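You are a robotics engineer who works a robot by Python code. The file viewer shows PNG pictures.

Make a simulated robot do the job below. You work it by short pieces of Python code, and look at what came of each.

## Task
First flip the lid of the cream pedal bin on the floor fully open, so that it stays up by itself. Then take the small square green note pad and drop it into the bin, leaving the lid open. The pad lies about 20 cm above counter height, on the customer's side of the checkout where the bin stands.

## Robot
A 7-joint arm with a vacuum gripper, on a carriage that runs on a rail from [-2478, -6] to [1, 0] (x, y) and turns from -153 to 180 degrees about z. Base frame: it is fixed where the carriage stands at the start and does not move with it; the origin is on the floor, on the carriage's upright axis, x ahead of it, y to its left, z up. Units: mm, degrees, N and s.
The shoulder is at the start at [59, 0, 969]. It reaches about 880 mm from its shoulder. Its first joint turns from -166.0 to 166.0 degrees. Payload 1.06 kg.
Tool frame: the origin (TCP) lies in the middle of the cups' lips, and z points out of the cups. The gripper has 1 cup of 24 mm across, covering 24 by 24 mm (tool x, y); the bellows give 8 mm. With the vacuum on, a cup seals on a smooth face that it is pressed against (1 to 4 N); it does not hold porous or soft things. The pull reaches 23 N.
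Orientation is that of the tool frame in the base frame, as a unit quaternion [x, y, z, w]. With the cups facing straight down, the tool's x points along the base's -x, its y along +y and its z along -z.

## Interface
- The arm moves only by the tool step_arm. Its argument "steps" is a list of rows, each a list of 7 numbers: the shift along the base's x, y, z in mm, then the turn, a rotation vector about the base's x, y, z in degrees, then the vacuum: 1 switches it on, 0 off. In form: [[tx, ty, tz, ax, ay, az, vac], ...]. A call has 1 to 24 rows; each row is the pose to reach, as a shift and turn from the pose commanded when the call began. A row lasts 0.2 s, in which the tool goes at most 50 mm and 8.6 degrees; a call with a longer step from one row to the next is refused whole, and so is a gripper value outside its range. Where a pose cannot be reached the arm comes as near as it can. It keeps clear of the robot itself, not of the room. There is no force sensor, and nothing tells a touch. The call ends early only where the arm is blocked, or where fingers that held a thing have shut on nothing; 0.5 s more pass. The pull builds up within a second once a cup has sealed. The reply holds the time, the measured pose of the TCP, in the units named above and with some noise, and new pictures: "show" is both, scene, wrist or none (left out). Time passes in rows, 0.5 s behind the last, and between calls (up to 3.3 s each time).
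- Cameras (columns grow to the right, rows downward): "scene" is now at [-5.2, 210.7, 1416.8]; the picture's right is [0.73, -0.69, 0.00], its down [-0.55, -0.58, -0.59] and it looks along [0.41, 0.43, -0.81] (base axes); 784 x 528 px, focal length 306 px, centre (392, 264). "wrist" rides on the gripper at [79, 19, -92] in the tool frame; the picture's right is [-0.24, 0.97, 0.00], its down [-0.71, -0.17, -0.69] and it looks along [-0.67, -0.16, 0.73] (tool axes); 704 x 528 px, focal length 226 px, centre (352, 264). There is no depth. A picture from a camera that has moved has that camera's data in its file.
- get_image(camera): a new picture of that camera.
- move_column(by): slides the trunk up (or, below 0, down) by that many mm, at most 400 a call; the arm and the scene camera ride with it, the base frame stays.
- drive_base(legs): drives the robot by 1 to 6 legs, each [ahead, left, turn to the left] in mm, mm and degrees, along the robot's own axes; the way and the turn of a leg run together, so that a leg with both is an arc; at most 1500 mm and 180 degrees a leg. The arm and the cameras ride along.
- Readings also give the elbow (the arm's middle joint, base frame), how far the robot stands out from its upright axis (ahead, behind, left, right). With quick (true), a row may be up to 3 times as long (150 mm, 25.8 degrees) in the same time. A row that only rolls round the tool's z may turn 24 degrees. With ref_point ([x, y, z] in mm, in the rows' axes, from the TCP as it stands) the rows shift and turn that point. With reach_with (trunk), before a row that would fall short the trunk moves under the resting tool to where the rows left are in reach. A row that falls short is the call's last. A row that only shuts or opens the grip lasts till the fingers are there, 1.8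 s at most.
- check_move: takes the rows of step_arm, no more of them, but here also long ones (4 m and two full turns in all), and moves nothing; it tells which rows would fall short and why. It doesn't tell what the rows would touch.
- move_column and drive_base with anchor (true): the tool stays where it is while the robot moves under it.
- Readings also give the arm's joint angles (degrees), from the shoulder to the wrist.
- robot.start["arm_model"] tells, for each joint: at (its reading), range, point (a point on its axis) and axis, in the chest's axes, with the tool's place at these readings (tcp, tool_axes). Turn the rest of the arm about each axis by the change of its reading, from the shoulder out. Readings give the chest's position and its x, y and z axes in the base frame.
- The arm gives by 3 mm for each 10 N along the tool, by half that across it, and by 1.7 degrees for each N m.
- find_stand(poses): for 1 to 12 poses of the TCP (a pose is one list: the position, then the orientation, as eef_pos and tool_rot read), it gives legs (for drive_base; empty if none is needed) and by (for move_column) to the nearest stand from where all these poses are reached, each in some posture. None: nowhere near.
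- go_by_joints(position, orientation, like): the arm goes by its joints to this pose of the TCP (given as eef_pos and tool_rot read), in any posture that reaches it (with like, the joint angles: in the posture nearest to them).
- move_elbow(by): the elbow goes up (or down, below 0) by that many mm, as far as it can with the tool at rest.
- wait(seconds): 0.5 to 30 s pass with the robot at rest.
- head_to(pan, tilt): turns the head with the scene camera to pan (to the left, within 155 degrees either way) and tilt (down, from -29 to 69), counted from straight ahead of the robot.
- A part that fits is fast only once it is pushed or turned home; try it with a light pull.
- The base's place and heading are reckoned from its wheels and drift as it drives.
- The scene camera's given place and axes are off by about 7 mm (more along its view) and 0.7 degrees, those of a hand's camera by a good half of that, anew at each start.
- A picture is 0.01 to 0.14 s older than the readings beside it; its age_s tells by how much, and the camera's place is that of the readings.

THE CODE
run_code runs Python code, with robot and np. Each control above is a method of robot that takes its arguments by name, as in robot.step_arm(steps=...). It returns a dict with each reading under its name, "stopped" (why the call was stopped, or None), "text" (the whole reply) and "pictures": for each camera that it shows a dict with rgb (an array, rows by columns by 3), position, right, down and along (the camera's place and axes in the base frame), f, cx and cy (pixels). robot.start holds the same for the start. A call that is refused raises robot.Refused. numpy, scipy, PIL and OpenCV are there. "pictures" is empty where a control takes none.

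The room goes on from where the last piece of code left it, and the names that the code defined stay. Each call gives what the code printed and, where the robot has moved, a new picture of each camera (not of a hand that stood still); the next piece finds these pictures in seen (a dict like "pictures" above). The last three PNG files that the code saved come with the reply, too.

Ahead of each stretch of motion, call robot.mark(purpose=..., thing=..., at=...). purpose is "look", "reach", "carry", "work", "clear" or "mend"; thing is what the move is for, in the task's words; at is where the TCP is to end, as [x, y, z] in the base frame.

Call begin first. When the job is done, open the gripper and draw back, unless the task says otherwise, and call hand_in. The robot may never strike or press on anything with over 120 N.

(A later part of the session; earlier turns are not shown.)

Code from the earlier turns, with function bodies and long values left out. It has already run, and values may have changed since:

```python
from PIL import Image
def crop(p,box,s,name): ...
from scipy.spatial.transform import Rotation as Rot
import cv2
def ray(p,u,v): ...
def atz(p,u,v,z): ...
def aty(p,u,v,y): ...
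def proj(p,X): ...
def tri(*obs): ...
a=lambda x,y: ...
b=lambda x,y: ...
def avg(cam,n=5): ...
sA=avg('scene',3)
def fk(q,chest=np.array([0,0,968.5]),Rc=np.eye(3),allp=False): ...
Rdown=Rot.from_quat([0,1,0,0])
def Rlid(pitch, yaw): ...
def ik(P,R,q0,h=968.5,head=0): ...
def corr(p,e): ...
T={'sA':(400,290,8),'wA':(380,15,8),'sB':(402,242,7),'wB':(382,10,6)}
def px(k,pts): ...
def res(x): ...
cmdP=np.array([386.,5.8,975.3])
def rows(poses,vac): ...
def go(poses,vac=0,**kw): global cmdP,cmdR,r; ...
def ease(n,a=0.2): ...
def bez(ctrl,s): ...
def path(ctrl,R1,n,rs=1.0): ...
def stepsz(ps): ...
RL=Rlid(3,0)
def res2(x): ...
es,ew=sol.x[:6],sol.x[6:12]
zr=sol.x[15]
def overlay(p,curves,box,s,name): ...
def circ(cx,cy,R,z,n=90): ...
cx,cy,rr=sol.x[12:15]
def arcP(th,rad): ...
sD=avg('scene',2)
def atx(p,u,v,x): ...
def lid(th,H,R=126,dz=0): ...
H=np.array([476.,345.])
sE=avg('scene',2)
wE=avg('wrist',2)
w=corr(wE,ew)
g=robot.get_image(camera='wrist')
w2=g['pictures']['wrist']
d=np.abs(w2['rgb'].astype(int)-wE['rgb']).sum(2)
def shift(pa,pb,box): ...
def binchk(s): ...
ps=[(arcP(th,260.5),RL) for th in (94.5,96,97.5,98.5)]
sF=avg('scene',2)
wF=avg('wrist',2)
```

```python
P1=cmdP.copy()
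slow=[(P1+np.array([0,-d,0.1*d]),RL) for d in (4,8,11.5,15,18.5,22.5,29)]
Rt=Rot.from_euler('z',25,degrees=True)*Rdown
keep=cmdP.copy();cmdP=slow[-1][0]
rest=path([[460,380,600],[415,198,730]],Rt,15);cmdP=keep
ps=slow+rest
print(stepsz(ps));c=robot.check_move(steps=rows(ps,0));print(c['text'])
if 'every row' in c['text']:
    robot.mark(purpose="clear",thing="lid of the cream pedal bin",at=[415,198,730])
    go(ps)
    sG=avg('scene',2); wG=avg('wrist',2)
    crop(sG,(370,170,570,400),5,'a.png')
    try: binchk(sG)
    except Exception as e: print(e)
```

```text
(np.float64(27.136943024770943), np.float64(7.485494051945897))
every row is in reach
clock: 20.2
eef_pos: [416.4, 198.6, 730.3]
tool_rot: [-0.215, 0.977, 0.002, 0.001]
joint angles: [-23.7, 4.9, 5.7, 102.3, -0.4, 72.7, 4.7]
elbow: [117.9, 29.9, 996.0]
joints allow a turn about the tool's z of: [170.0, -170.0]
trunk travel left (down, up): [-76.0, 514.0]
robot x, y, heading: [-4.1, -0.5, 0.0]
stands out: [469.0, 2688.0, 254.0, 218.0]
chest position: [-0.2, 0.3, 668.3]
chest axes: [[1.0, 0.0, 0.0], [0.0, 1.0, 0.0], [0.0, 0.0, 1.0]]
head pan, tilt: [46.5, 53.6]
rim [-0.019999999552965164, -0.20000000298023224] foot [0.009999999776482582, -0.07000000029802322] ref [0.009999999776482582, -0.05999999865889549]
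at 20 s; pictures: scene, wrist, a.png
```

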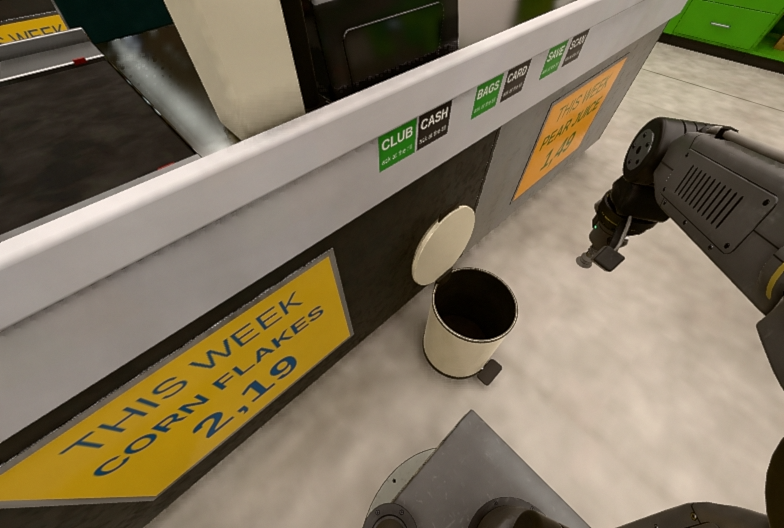

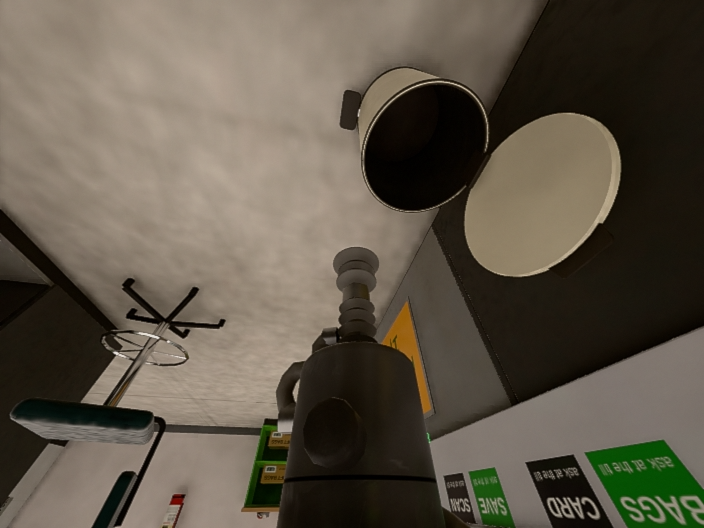

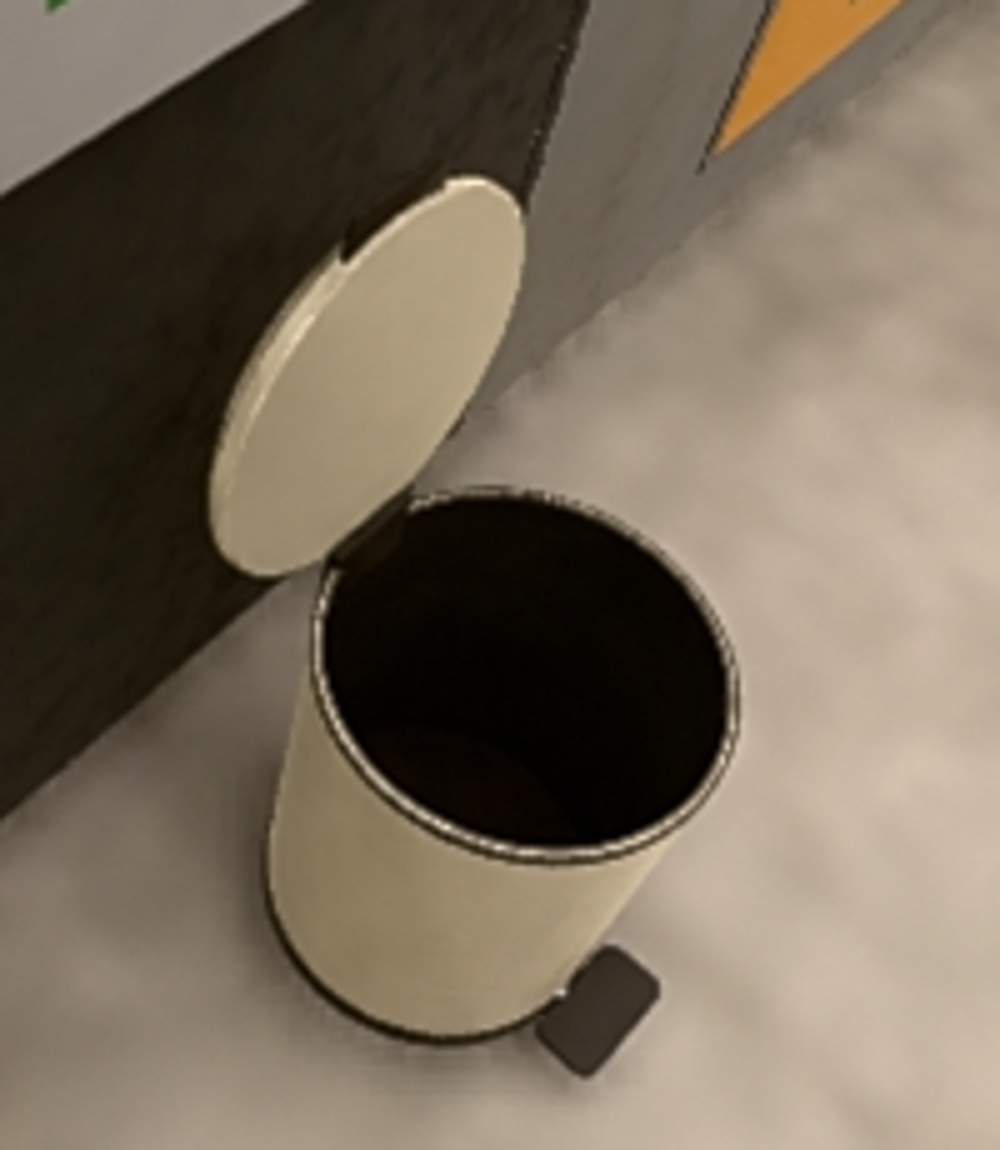

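```python
robot.mark(purpose="look",thing="small square green note pad",at=[415,198,730])
r=robot.head_to(pan=85,tilt=15);print(r['text'])
sH=avg('scene',3);print({k:v for k,v in sH.items() if k!='rgb'})
c=proj(corr(sH,es),[168,650,1120]);print(c);boxH=(int(c[0])-50,int(c[1])-45,int(c[0])+70,int(c[1])+45);print(boxH);crop(sH,boxH,9,'a.png')
```

```text
clock: 21.6
eef_pos: [416.6, 198.7, 730.1]
tool_rot: [-0.215, 0.977, 0.002, 0.001]
joint angles: [-23.7, 5.0, 5.7, 102.3, -0.3, 72.7, 4.7]
elbow: [118.2, 31.2, 995.6]
trunk travel left (down, up): [-76.0, 514.0]
robot x, y, heading: [-4.1, -0.5, 0.0]
stands out: [469.0, 2688.0, 251.0, 219.0]
chest position: [-0.2, 0.3, 668.3]
chest axes: [[1.0, 0.0, 0.0], [0.0, 1.0, 0.0], [0.0, 0.0, 1.0]]
head pan, tilt: [85.0, 15.0]
{'position': array([ -51.9,  257.6, 1182.2]), 'right': array([ 1. , -0.1,  0. ]), 'down': array([-0. , -0.3, -1. ]), 'along': array([ 0.1,  1. , -0.3]), 'f': 305.8, 'cx': 392.0, 'cy': 264.0, 'age_s': 0.045}
[521.6 228.3]
(471, 183, 591, 273)
at 22 s; pictures: scene, wrist, a.png
```

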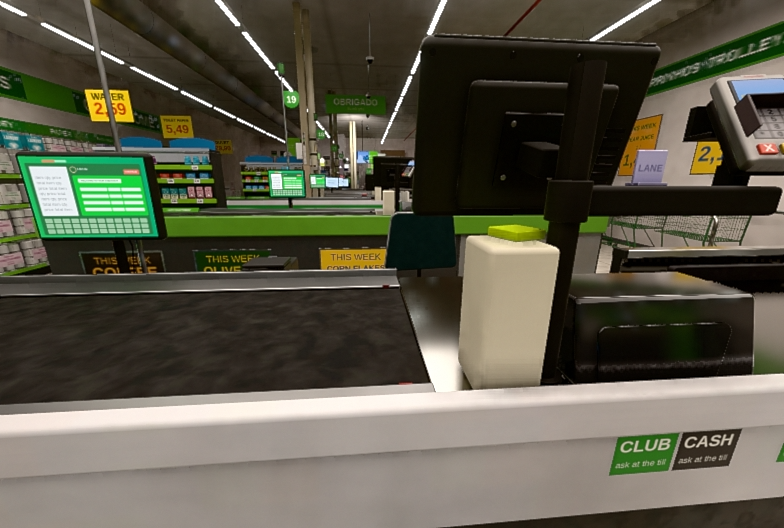

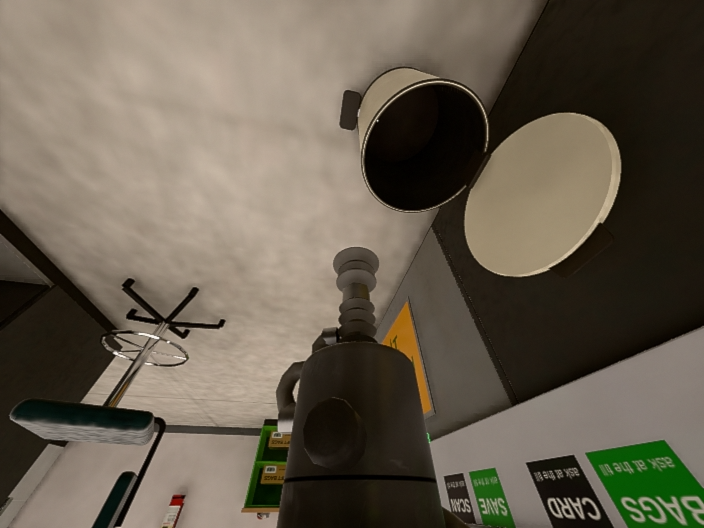

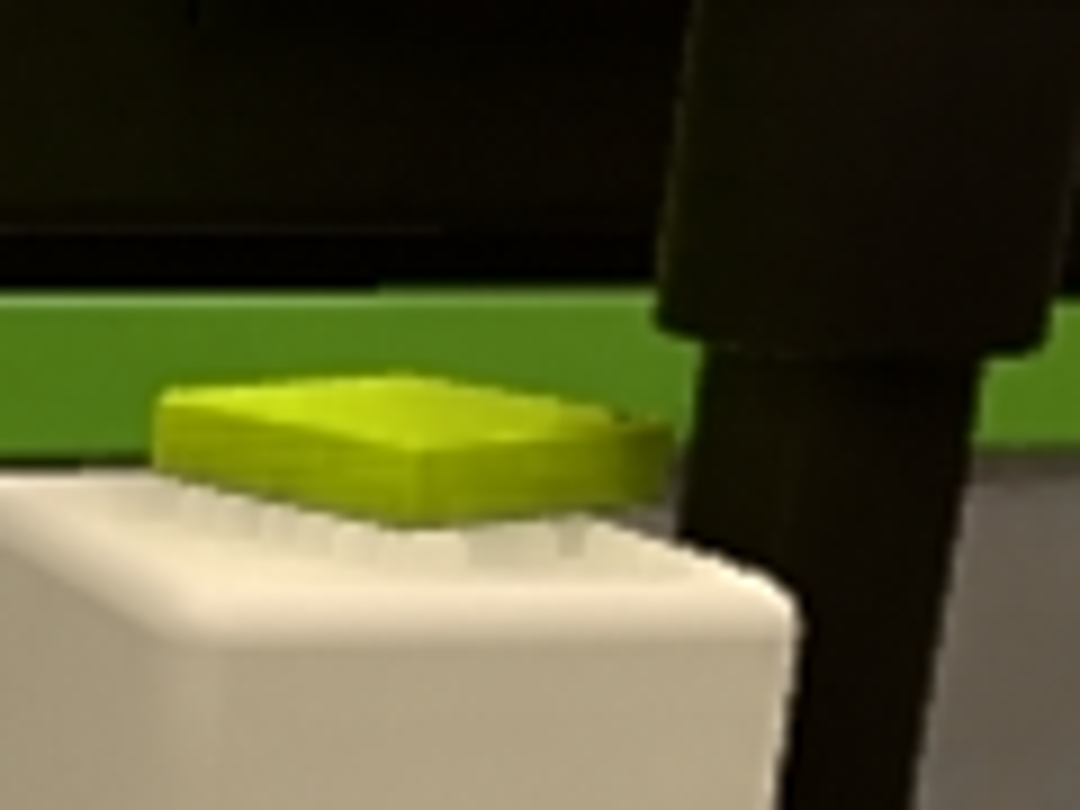

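```python
T.update(sH=(471,183,9),sAp=(240,130,10))
for e in (es,es*0.6,es*0):
    A,Hh=corr(sA,e),corr(sH,e)
    print('--')
    C=[]
    for ua,uh in (((209,318),(156,397)),((408,150),(400,372)),((660,228),(675,423)),((466,408),(422,452))):
        X,er=tri((A,*px('sAp',ua)),(Hh,*px('sH',uh)));C.append(X);print(X,er)
    print('centre',np.mean(C,0),[np.linalg.norm(C[i]-C[i-1]).round(1) for i in range(4)])
    print('bottom',tri((A,*px('sAp',(478,468))),(Hh,*px('sH',(418,530)))))
    print('pole top',tri((A,286.5,8),(Hh,594,62)))
    print('club',tri((A,383,267),(Hh,610,476),(corr(sG,e),380,172)))
    print('lane',tri((A,350,67.5),(Hh,638,150)))
g=dict(sH);g['rgb']=(255*(sH['rgb']/255.)**0.55).astype(np.uint8);crop(g,(390,20,784,400),3,'a.png')
g=dict(sA);g['rgb']=(255*(sA['rgb']/255.)**0.55).astype(np.uint8);crop(g,(60,0,480,300),3,'b.png')
```

```text
--
[ 129.7  671.2 1118.7] [array([-0.9,  0. ]), array([1. , 0.2])]
[ 179.5  689.  1119.8] [array([-0.7, -0. ]), array([0.8, 0.2])]
[ 199.8  640.8 1118.3] [array([-0.5, -0. ]), array([0.7, 0.2])]
[ 149.1  621.3 1117.8] [array([-0.4, -0. ]), array([0.5, 0.1])]
centre [ 164.5  655.6 1118.7] [np.float64(53.5), np.float64(52.9), np.float64(52.4), np.float64(54.3)]
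bottom (array([ 148.4,  620.5, 1106.6]), [array([0.2, 0. ]), array([-0.2, -0.1])])
pole top (array([ 214.2,  618.4, 1317.2]), [array([1.5, 0.3]), array([-1.6, -0.1])])
club (array([293.8, 556.4, 773.9]), [array([0.3, 0.1]), array([ 0.4, -1.2]), array([-0.6,  0.8])])
lane (array([ 308.8,  635.9, 1223.6]), [array([-0.3, -0.1]), array([0.4, 0.1])])
--
[ 128.4  669.6 1119.1] [array([-2.7,  0.1]), array([2.9, 0.7])]
[ 177.6  687.7 1120.1] [array([-2.4, -0.1]), array([2.7, 0.7])]
[ 197.8  640.7 1118.4] [array([-2.3, -0.2]), array([2.9, 0.7])]
[ 147.7  621.1 1118. ] [array([-2.2, -0. ]), array([2.7, 0.7])]
centre [ 162.9  654.7 1118.9] [np.float64(52.2), np.float64(52.4), np.float64(51.2), np.float64(53.8)]
bottom (array([ 147.1,  620.4, 1107. ]), [array([-1.6, -0. ]), array([2. , 0.6])])
pole top (array([ 212.1,  618.9, 1314.2]), [array([-1. , -0.2]), array([1.1, 0.1])])
club (array([298.3, 564.8, 767.6]), [array([-0.3, -0.4]), array([2.8, 1.7]), array([-1.4,  0.3])])
lane (array([ 305.6,  636.4, 1222.1]), [array([-2.1, -0.5]), array([3. , 0.4])])
--
[ 126.5  667.1 1119.7] [array([-5.6,  0.2]), array([6. , 1.4])]
[ 174.7  685.6 1120.5] [array([-5.1, -0.1]), array([5.8, 1.4])]
[ 194.8  640.5 1118.6] [array([-5. , -0.4]), array([6.4, 1.6])]
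[ 145.6  620.7 1118.3] [array([-5.2, -0.1]), array([6.3, 1.6])]
centre [ 160.4  653.5 1119.3] [np.float64(50.2), np.float64(51.7), np.float64(49.4), np.float64(53.1)]
bottom (array([ 145. ,  620.2, 1107.5]), [array([-4.5, -0.1]), array([5.6, 1.5])])
pole top (array([ 209.1,  619.9, 1309.6]), [array([-4.8, -1. ]), array([5.3, 0.4])])
club (array([305.1, 577.3, 758.2]), [array([-1.3, -1.2]), array([6.2, 6.1]), array([-2.6, -0.4])])
lane (array([ 300.8,  637.1, 1219.9]), [array([-4.9, -1.1]), array([7.1, 1. ])])
at 22 s; pictures: a.png, b.png
```

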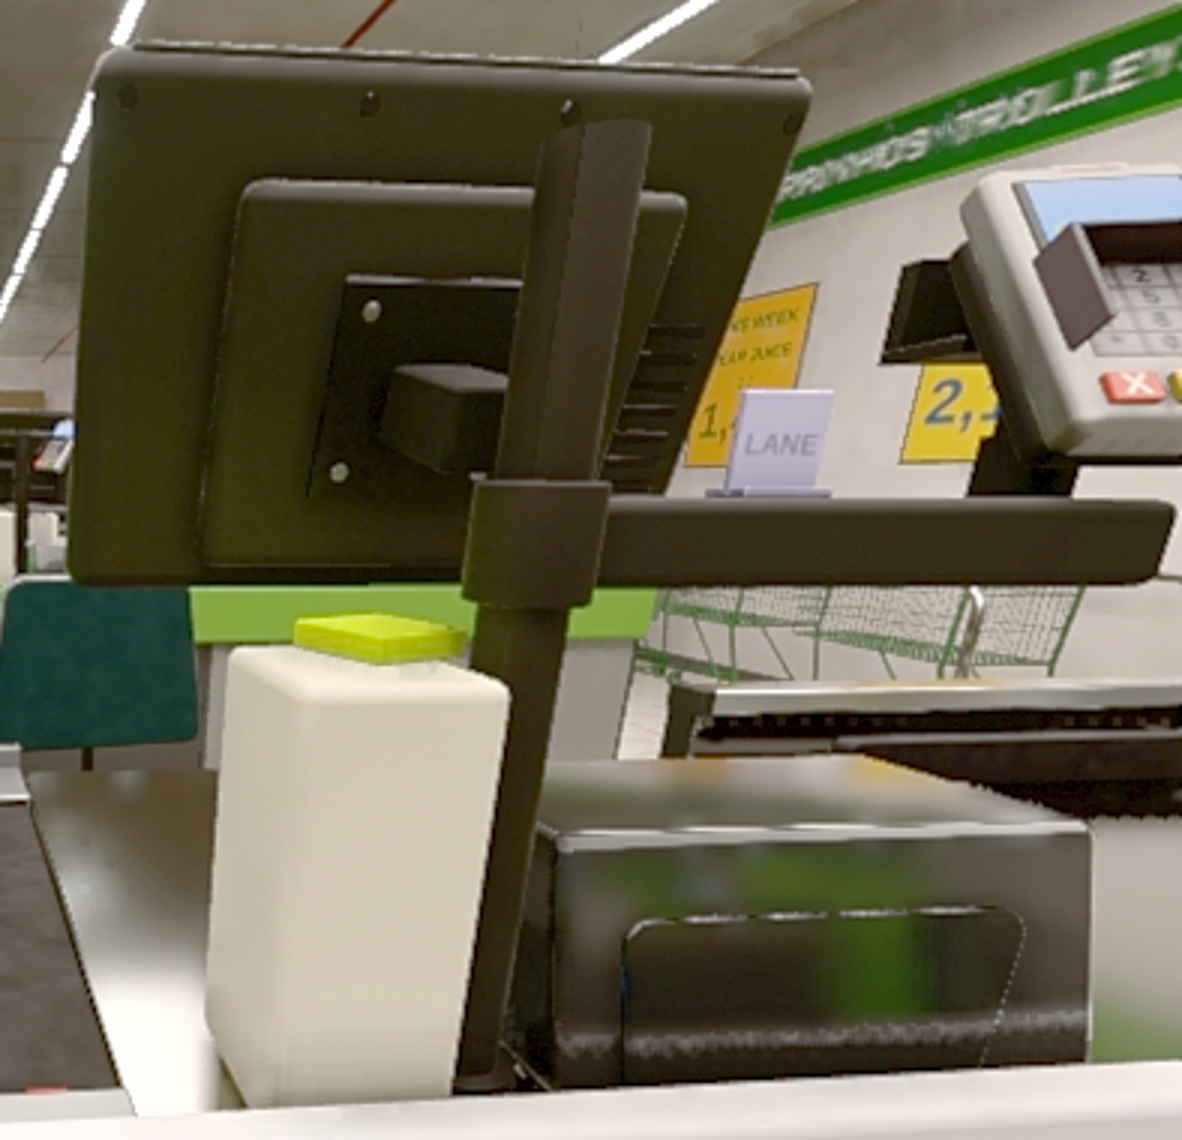

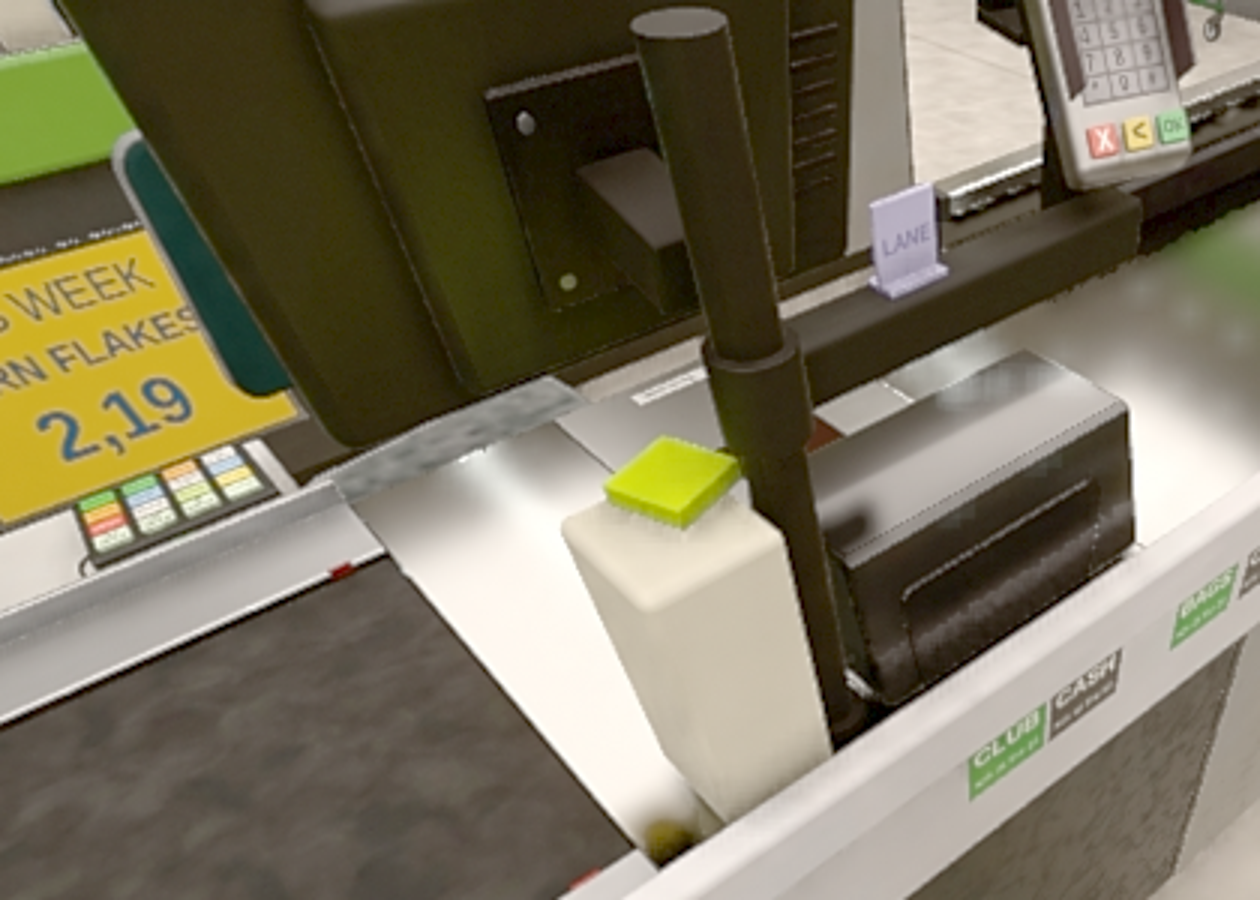

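```python
A,Hh=corr(sA,es),corr(sH,es)
T.update(h3=(390,20,3),a3=(60,0,3))
F={}
for n,ua,uh in (('screw up',(526,123),(372,310)),('screw lo',(568,282),(339,471)),('plate tl',(487,93),(346,278)),('arm tl back',(579,170),(394,368)),('arm tl front',(657,251),(455,392)),
  ('hump bl',(470,392),(203,562)),('hump tl',(312,8),(246,188)),('mon bl',(340,442),(72,578)),('collar top c',(751,345),(543,483)),('pole top c',(679,23),(603,123)),('bar end',(1140,200),(1175,505)),
  ('box fl',(650,610),(305,700)),('box bl',(562,525),(229,655)),('box fr',(783,535),(510,690))):
    F[n],er=tri((A,*px('a3',ua)),(Hh,*px('h3',uh)));print(n,F[n],er)
for y in (700,730,760): print('mon top l',aty(Hh,*px('h3',(100,55)),y),aty(Hh,*px('h3',(808,78)),y))
# pole radius
print(atz(A,*px('a3',(631,27)),1317),atz(A,*px('a3',(727,19)),1317))
print(atz(A,*px('a3',(702,350)),1183),atz(A,*px('a3',(800,340)),1183))
def gam(p,g=0.55): q=dict(p);q['rgb']=(255*(p['rgb']/255.)**g).astype(np.uint8);return q
def toolrings(P,R,rings): return [np.array(P)+R.apply(circ(0,0,rad,z,40)) for rad,z in rings]
rings=[(12,0),(22,-55),(22,-90),(35,-105),(35,-130),(40,-160),(40,-198)]
overlay(gam(corr(sE,es)),toolrings([463.1,491.5,593.5],RL,rings),(440,190,560,295),9,'a.png')
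overlay(gam(corr(sG,es)),toolrings([416.4,198.6,730.3],Rt,rings),(560,105,700,285),6,'b.png')
overlay(gam(corr(sD,es)),toolrings([462.2,295.6,520.8],RL,rings),(500,265,640,370),8,'c.png')
```

```text
screw up [ 176.7  722.2 1268.5] [array([-0.5, -0. ]), array([0.5, 0.1])]
screw lo [ 175.6  740.5 1190.5] [array([-0.6, -0. ]), array([0.6, 0.1])]
plate tl [ 163.1  722.7 1282.9] [array([-1.5, -0.1]), array([1.2, 0.2])]
arm tl back [ 196.6  730.3 1242. ] [array([-1.2, -0.1]), array([1.2, 0.2])]
arm tl front [ 195.3  665.  1224.3] [array([-1.9, -0.1]), array([2. , 0.3])]
hump bl [ 110.5  771.  1139.7] [array([ 0.2, -0. ]), array([-0.2, -0. ])]
hump tl [ 108.9  722.8 1321.9] [array([-1.6, -0.1]), array([1.1, 0.2])]
mon bl [  37.9  795.  1128.5] [array([-0.5,  0.1]), array([0.4, 0.1])]
collar top c [ 216.2  626.6 1184.2] [array([-0.6, -0.1]), array([0.7, 0.1])]
pole top c [ 212.3  618.5 1318. ] [array([0., 0.]), array([-0., -0.])]
bar end [ 515.9  619.9 1174.5] [array([-0.2, -0.1]), array([0.5, 0.1])]
box fl [ 102.2  587.1 1099.3] [array([-1.2,  0.1]), array([1.5, 0.4])]
box bl [ 102.1  682.  1100.3] [array([-1.4,  0.1]), array([1.4, 0.3])]
box fr [ 187.8  585.9 1102.1] [array([-0.8, -0.1]), array([1.1, 0.3])]
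mon top l [  30.4  700.  1366.2] [ 367.   700.  1367.9]
mon top l [  35.6  730.  1377.9] [ 394.1  730.  1379.8]
mon top l [  40.9  760.  1389.7] [ 421.2  760.  1391.7]
[ 197.9  631.2 1317. ] [ 231.2  613.5 1317. ]
[ 196.6  641.2 1183. ] [ 239.4  614.4 1183. ]
at 22 s; pictures: a.png, b.png, c.png
```

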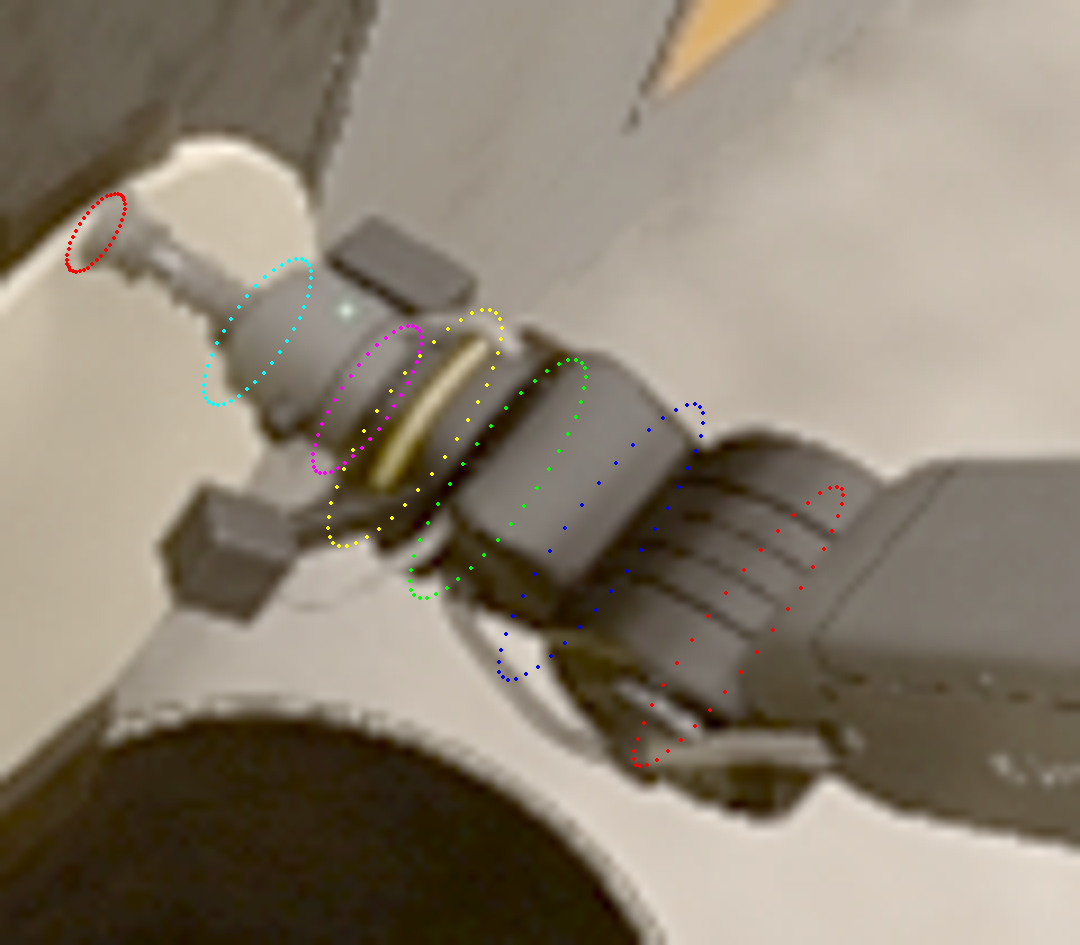

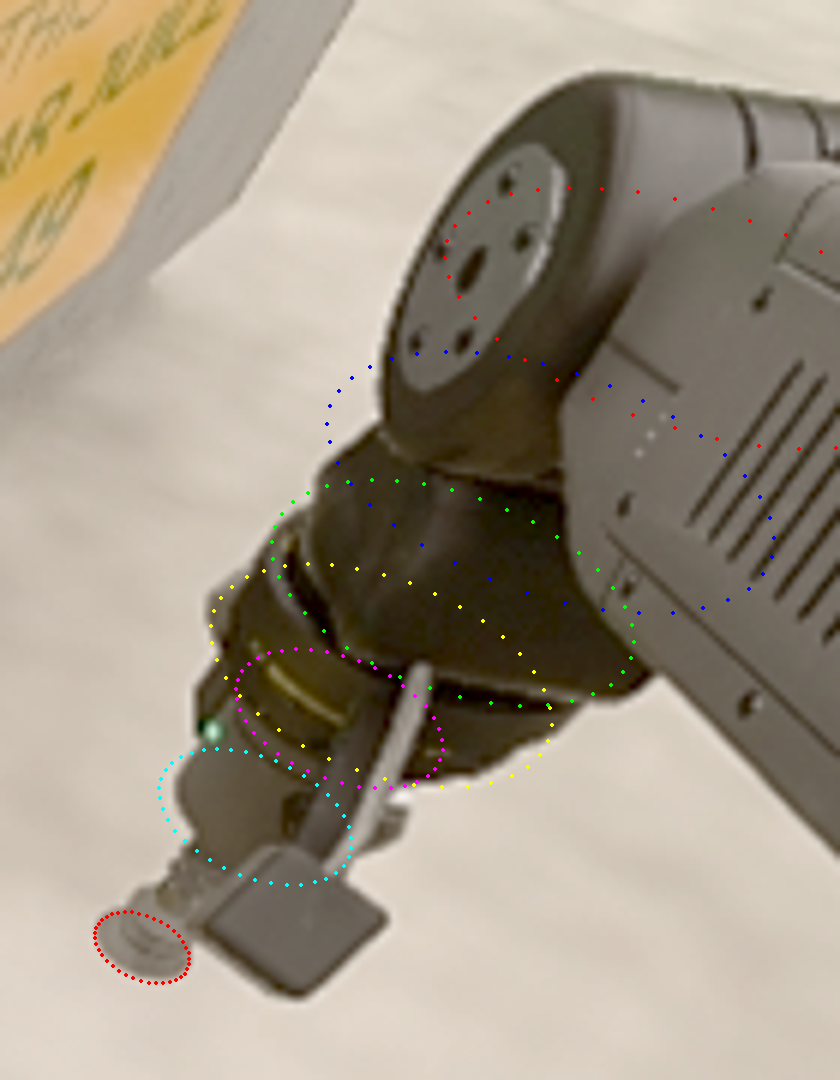

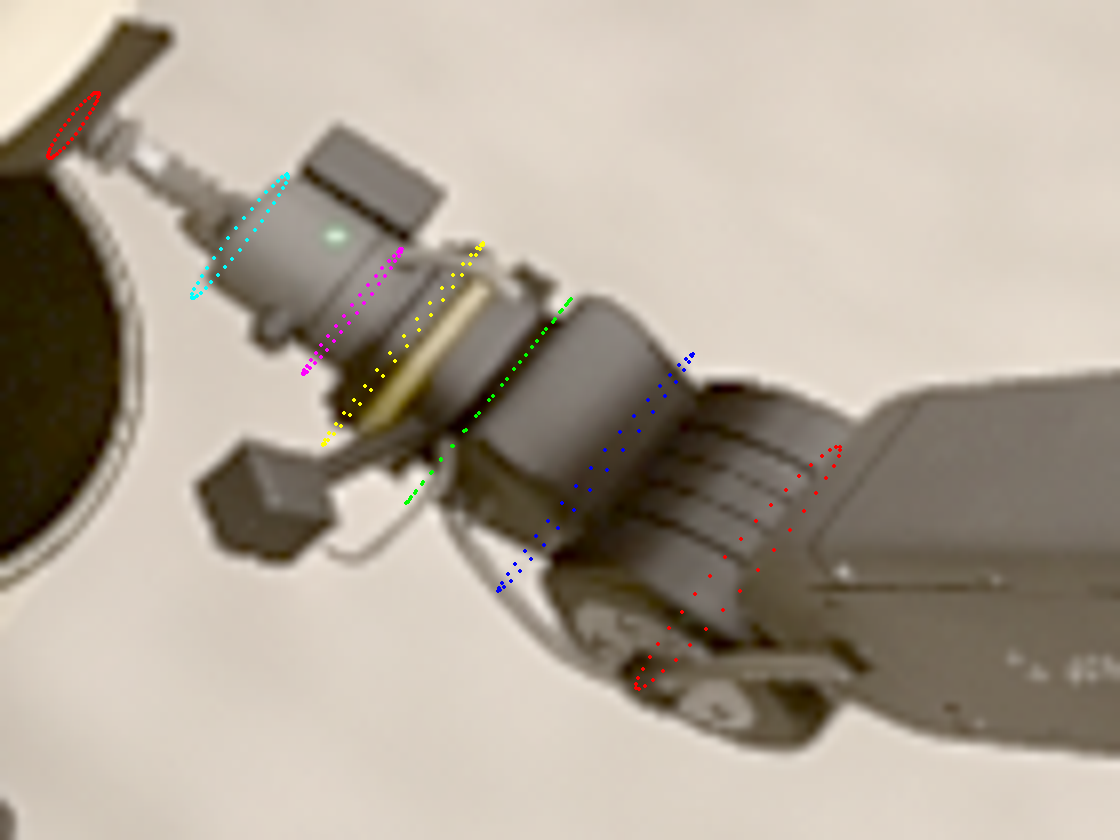

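```python
G=corr(sG,es)
Pw=np.array([416.4,198.6,730.3])+Rt.apply([0,0,-198]);ax=Rt.apply([0,1,0])
for L in (30,35,40,45): print(L,(proj(G,Pw+ax*L)-(560,105))*6)
def cyl(c,ax,rad,L,n=24,m=5):
    ax=np.array(ax,float);ax/=np.linalg.norm(ax);u=np.cross(ax,[.3,.5,.8]);u/=np.linalg.norm(u);v=np.cross(ax,u);t=np.linspace(0,2*np.pi,n,endpoint=False)
    return np.concatenate([c+ax*l+rad*(np.outer(np.cos(t),u)+np.outer(np.sin(t),v)) for l in np.linspace(L[0],L[1],m)])
def boxp(lo_,hi_): return np.array(np.meshgrid(*[np.linspace(a,b,4) for a,b in zip(lo_,hi_)])).reshape(3,-1).T
Z=np.zeros(3)
TOOL={'body':cyl(Z,[0,0,1],21,(-55,-100)),'flange':cyl(Z,[0,0,1],35,(-100,-130)),'link':cyl(Z,[0,0,1],40,(-132,-170)),'box':boxp([-43,-14,-92],[-20,14,-56]),'fit':boxp([-8,-34,-90],[8,-15,-45]),'cam':boxp([62,0,-120],[105,40,-75])}
def parts(q,chest,Rc):
    P,R,J=fk(q,chest,Rc,True);o={k:P+v@R.T for k,v in TOOL.items()}
    f=J[5]-J[4];f/=np.linalg.norm(f);a6=np.cross(f,R[:,2]);a6/=np.linalg.norm(a6);up=np.cross(a6,f)
    o['wrist']=cyl(J[5],a6,35,(-40,40));o['fore']=J[5]+boxp([-200,-42,-42],[-20,42,42])@np.stack([f,a6,up]);return o
pp=parts(r['joint angles'],np.array(r['chest position']),np.eye(3))
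overlay(gam(G),list(pp.values()),(560,85,784,305),5,'b.png')
pp=parts([5.9,53.0,21.9,112.8,91.8,68.2,-74.6],np.array([-.2,.3,668.4]),np.eye(3))
overlay(gam(corr(sD,es)),list(pp.values()),(500,265,700,385),6,'c.png')
def sdbox(X,lo_,hi_):
    d=np.maximum(np.array(lo_)-X,X-np.array(hi_));return np.linalg.norm(np.maximum(d,0),axis=1)+np.minimum(d.max(1),0)
def sdcyl(X,c,rad,z0,z1):
    d=np.stack([np.linalg.norm(X[:,:2]-c,axis=1)-rad,np.maximum(z0-X[:,2],X[:,2]-z1)],1);return np.linalg.norm(np.maximum(d,0),axis=1)+np.minimum(d.max(1),0)
def obst(X):
    Y=X.copy();Y[:,1]+= (X[:,2]-1322)*0.26
    return {'pole':sdcyl(X,[216,624],20,880,1320),'collar':sdcyl(X,[217,626],26,1135,1186),'marm':sdbox(X,[195,640,1180],[240,735,1243]),
     'hump':sdbox(Y,[105,722,1135],[330,800,1325]),'plate':sdbox(Y,[160,707,1175],[275,800,1285]),'mon':sdbox(Y,[30,738,1120],[400,800,1385])}
def clear(q,chest,Rc,n=4):
    L=[(round(float(d.min()),1),k,o) for k,X in parts(q,chest,Rc).items() for o,d in obst(X).items()];return sorted(L)[:n]
def Rpad(tilt,az,yaw):
    d=np.array([np.cos(np.radians(az)),np.sin(np.radians(az)),0]);return Rot.from_rotvec(np.cross([0,0,1],d)*np.radians(tilt))*Rot.from_euler('z',yaw,degrees=True)*Rdown
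Rc=Rot.from_euler('z',60,degrees=True).as_matrix();ch=np.array([0,0,1168.])
qn=np.array(r['joint angles'])
for Pg in ([164.5,655.6,1115],[156,656,1115]):
  for tilt,az in ((0,0),(5,190),(7,190),(7,210),(9,200)):
    q,e=ik(np.array(Pg),Rpad(tilt,az,95),qn,1168,60);print(Pg,tilt,az,q,round(e,1),clear(q,ch,Rc))
```

```text
30 [504.2 274.2]
35 [474.7 268.5]
40 [445.4 262.8]
45 [416.4 257.2]
[164.5, 655.6, 1115] 0 0 [-15.1  48.4   4.8  55.6  -3.7  76.1 -15.8] 0.0 [(-5.4, 'fore', 'pole'), (-4.3, 'flange', 'marm'), (-4.1, 'fit', 'marm'), (-3.4, 'wrist', 'pole')]
[164.5, 655.6, 1115] 5 190 [-17.4  46.8   3.1  58.4  -7.2  73.1 -13.6] 0.0 [(2.5, 'fit', 'marm'), (4.4, 'flange', 'marm'), (6.4, 'fit', 'collar'), (7.2, 'link', 'marm')]
[164.5, 655.6, 1115] 7 190 [-18.3  46.3   2.3  59.5  -8.7  72.  -12.6] 0.0 [(3.7, 'fit', 'marm'), (7.4, 'fit', 'collar'), (8.0, 'flange', 'marm'), (10.4, 'link', 'marm')]
[164.5, 655.6, 1115] 7 210 [-17.6  44.7   2.9  62.4  -7.9  68.6 -12.9] 0.0 [(3.2, 'fit', 'marm'), (5.5, 'fit', 'collar'), (6.5, 'flange', 'marm'), (8.5, 'link', 'marm')]
[164.5, 655.6, 1115] 9 200 [-18.9  44.7   1.9  62.5  -9.8  68.6 -11.6] 0.0 [(5.2, 'fit', 'marm'), (7.3, 'fit', 'collar'), (10.8, 'flange', 'marm'), (13.4, 'link', 'marm')]
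[156, 656, 1115] 0 0 [-15.8  48.1   4.9  56.2  -3.7  75.9 -15. ] 0.0 [(2.7, 'fore', 'pole'), (4.0, 'link', 'marm'), (4.2, 'flange', 'marm'), (4.4, 'fit', 'marm')]
[156, 656, 1115] 5 190 [-18.1  46.6   3.1  58.9  -7.3  73.  -12.7] 0.0 [(10.0, 'fit', 'marm'), (12.8, 'link', 'marm'), (12.9, 'fit', 'collar'), (12.9, 'flange', 'marm')]
[156, 656, 1115] 7 190 [-19.1  46.    2.4  59.9  -8.8  71.9 -11.7] 0.0 [(12.0, 'fit', 'marm'), (14.1, 'fit', 'collar'), (16.5, 'flange', 'marm'), (17.3, 'link', 'marm')]
[156, 656, 1115] 7 210 [-18.3  44.4   2.9  62.8  -8.   68.5 -12. ] 0.0 [(11.1, 'fit', 'marm'), (12.4, 'fit', 'collar'), (15.0, 'flange', 'marm'), (15.2, 'link', 'marm')]
[156, 656, 1115] 9 200 [-19.7  44.5   1.9  62.9  -9.9  68.6 -10.7] 0.0 [(13.6, 'fit', 'marm'), (14.2, 'fit', 'collar'), (19.3, 'flange', 'marm'), (20.6, 'fit', 'pole')]
at 22 s; pictures: b.png, c.png
```

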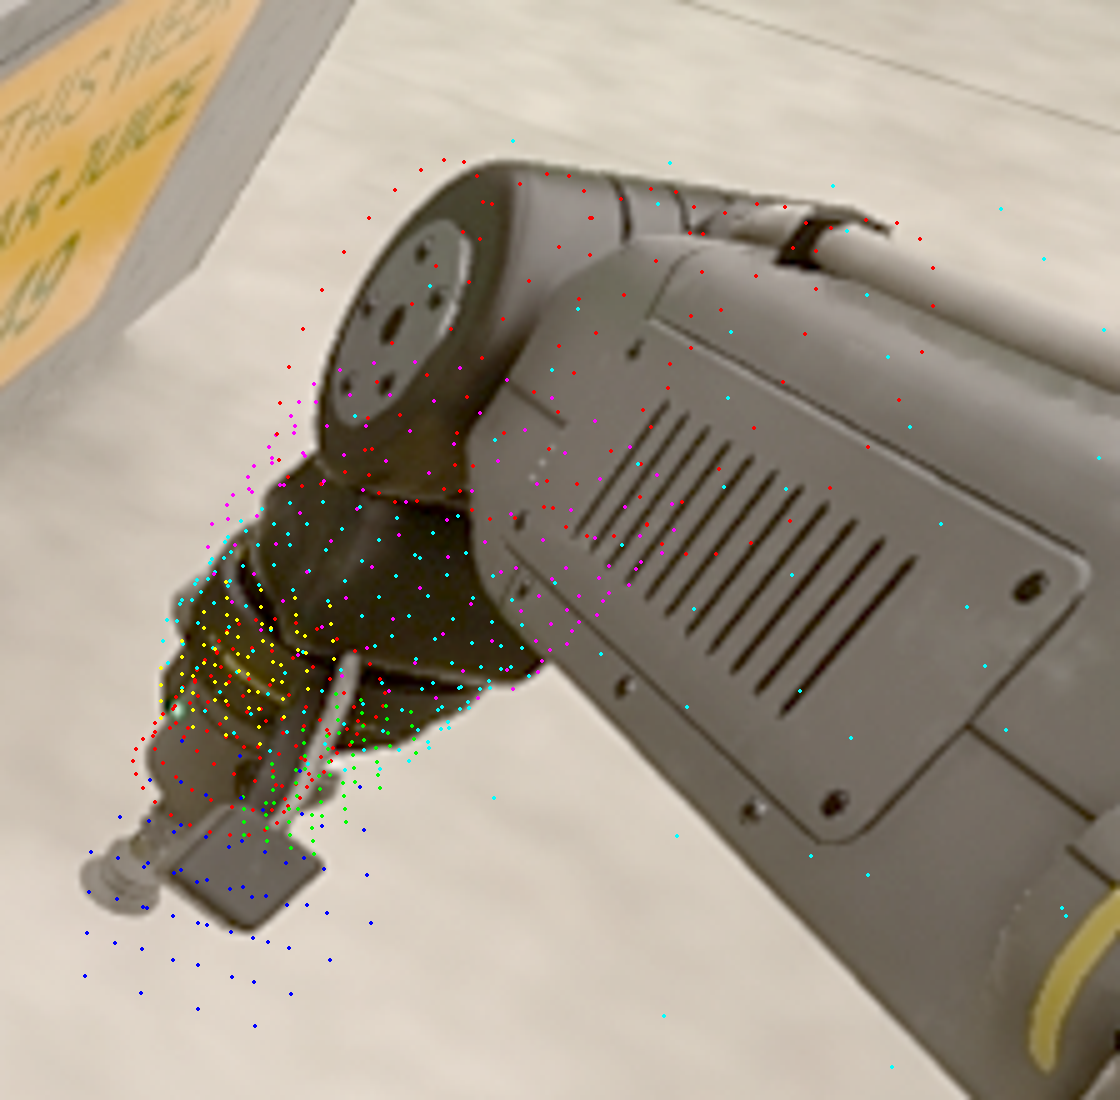

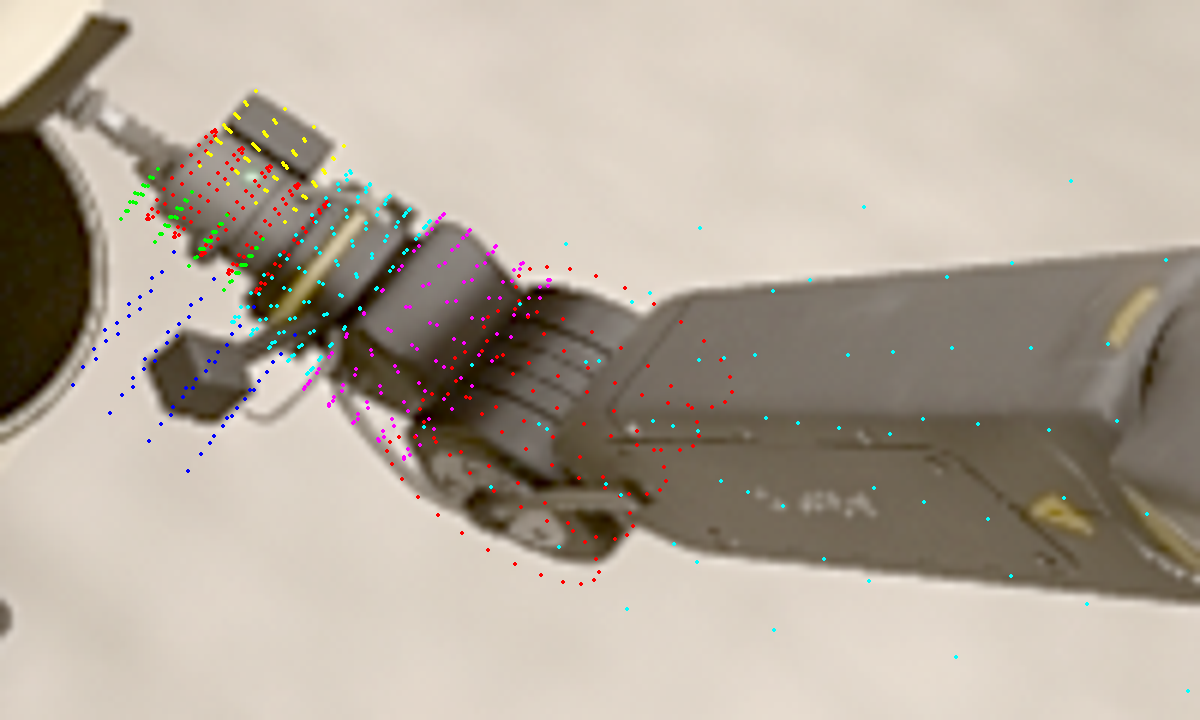

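```python
robot.mark(purpose="reach",thing="small square green note pad",at=[155,657,1118])
r=robot.move_column(by=400);print(r['stopped'],r['eef_pos'])
if r['stopped'] is None:
    r=robot.move_column(by=90);print(r['stopped'],r['eef_pos'])
if r['stopped'] is None:
    r=robot.drive_base(legs=[[0,0,60]]);print(r['text'])
if r['stopped'] is None:
    r=robot.head_to(pan=-5,tilt=48);print(r['text'])
sI=avg('scene',3);wI=avg('wrist',3)
print(sI['position'])
PAD=np.array([[129.7,671.2,1118.7],[179.5,689,1118.7],[199.8,640.8,1118.7],[149.1,621.3,1118.7]])
overlay(gam(corr(sI,es),.7),[PAD,list(F.values()),circ(cx,cy,rr,zr)],(0,0,784,528),2,'a.png')
overlay(gam(corr(wI,ew),.7),[PAD,list(F.values()),circ(cx,cy,rr,zr)],(0,0,704,528),2,'b.png')
```

```text
None [414.9, 199.1, 1128.5]
None [416.2, 198.5, 1218.1]
clock: 31.5
eef_pos: [30.9, 459.7, 1218.4]
tool_rot: [-0.677, 0.736, 0.001, 0.0]
joint angles: [-25.6, 4.9, 3.7, 102.4, -0.2, 72.6, 4.6]
elbow: [30.1, 117.1, 1486.4]
trunk travel left (down, up): [-566.0, 24.0]
robot x, y, heading: [0.1, 0.1, 60.4]
stands out: [468.0, 1431.0, 2398.0, 245.0]
chest position: [-0.2, 0.4, 1158.9]
chest axes: [[0.491, 0.8712, 0.0001], [-0.8712, 0.491, -0.0001], [-0.0001, 0.0, 1.0]]
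head pan, tilt: [85.0, 15.0]
clock: 33.5
eef_pos: [31.1, 459.8, 1218.4]
tool_rot: [-0.677, 0.736, 0.002, -0.001]
joint angles: [-25.5, 4.9, 3.7, 102.4, -0.1, 72.6, 4.5]
elbow: [30.1, 117.1, 1486.4]
trunk travel left (down, up): [-566.0, 24.0]
robot x, y, heading: [0.1, 0.1, 60.4]
stands out: [469.0, 1431.0, 2398.0, 245.0]
chest position: [-0.1, 0.4, 1158.9]
chest axes: [[0.491, 0.8712, 0.0], [-0.8712, 0.491, 0.0], [0.0, 0.0, 1.0]]
head pan, tilt: [-5.0, 48.1]
[-113.4   94.4 1614.8]
at 34 s; pictures: scene, wrist, a.png, b.png
```

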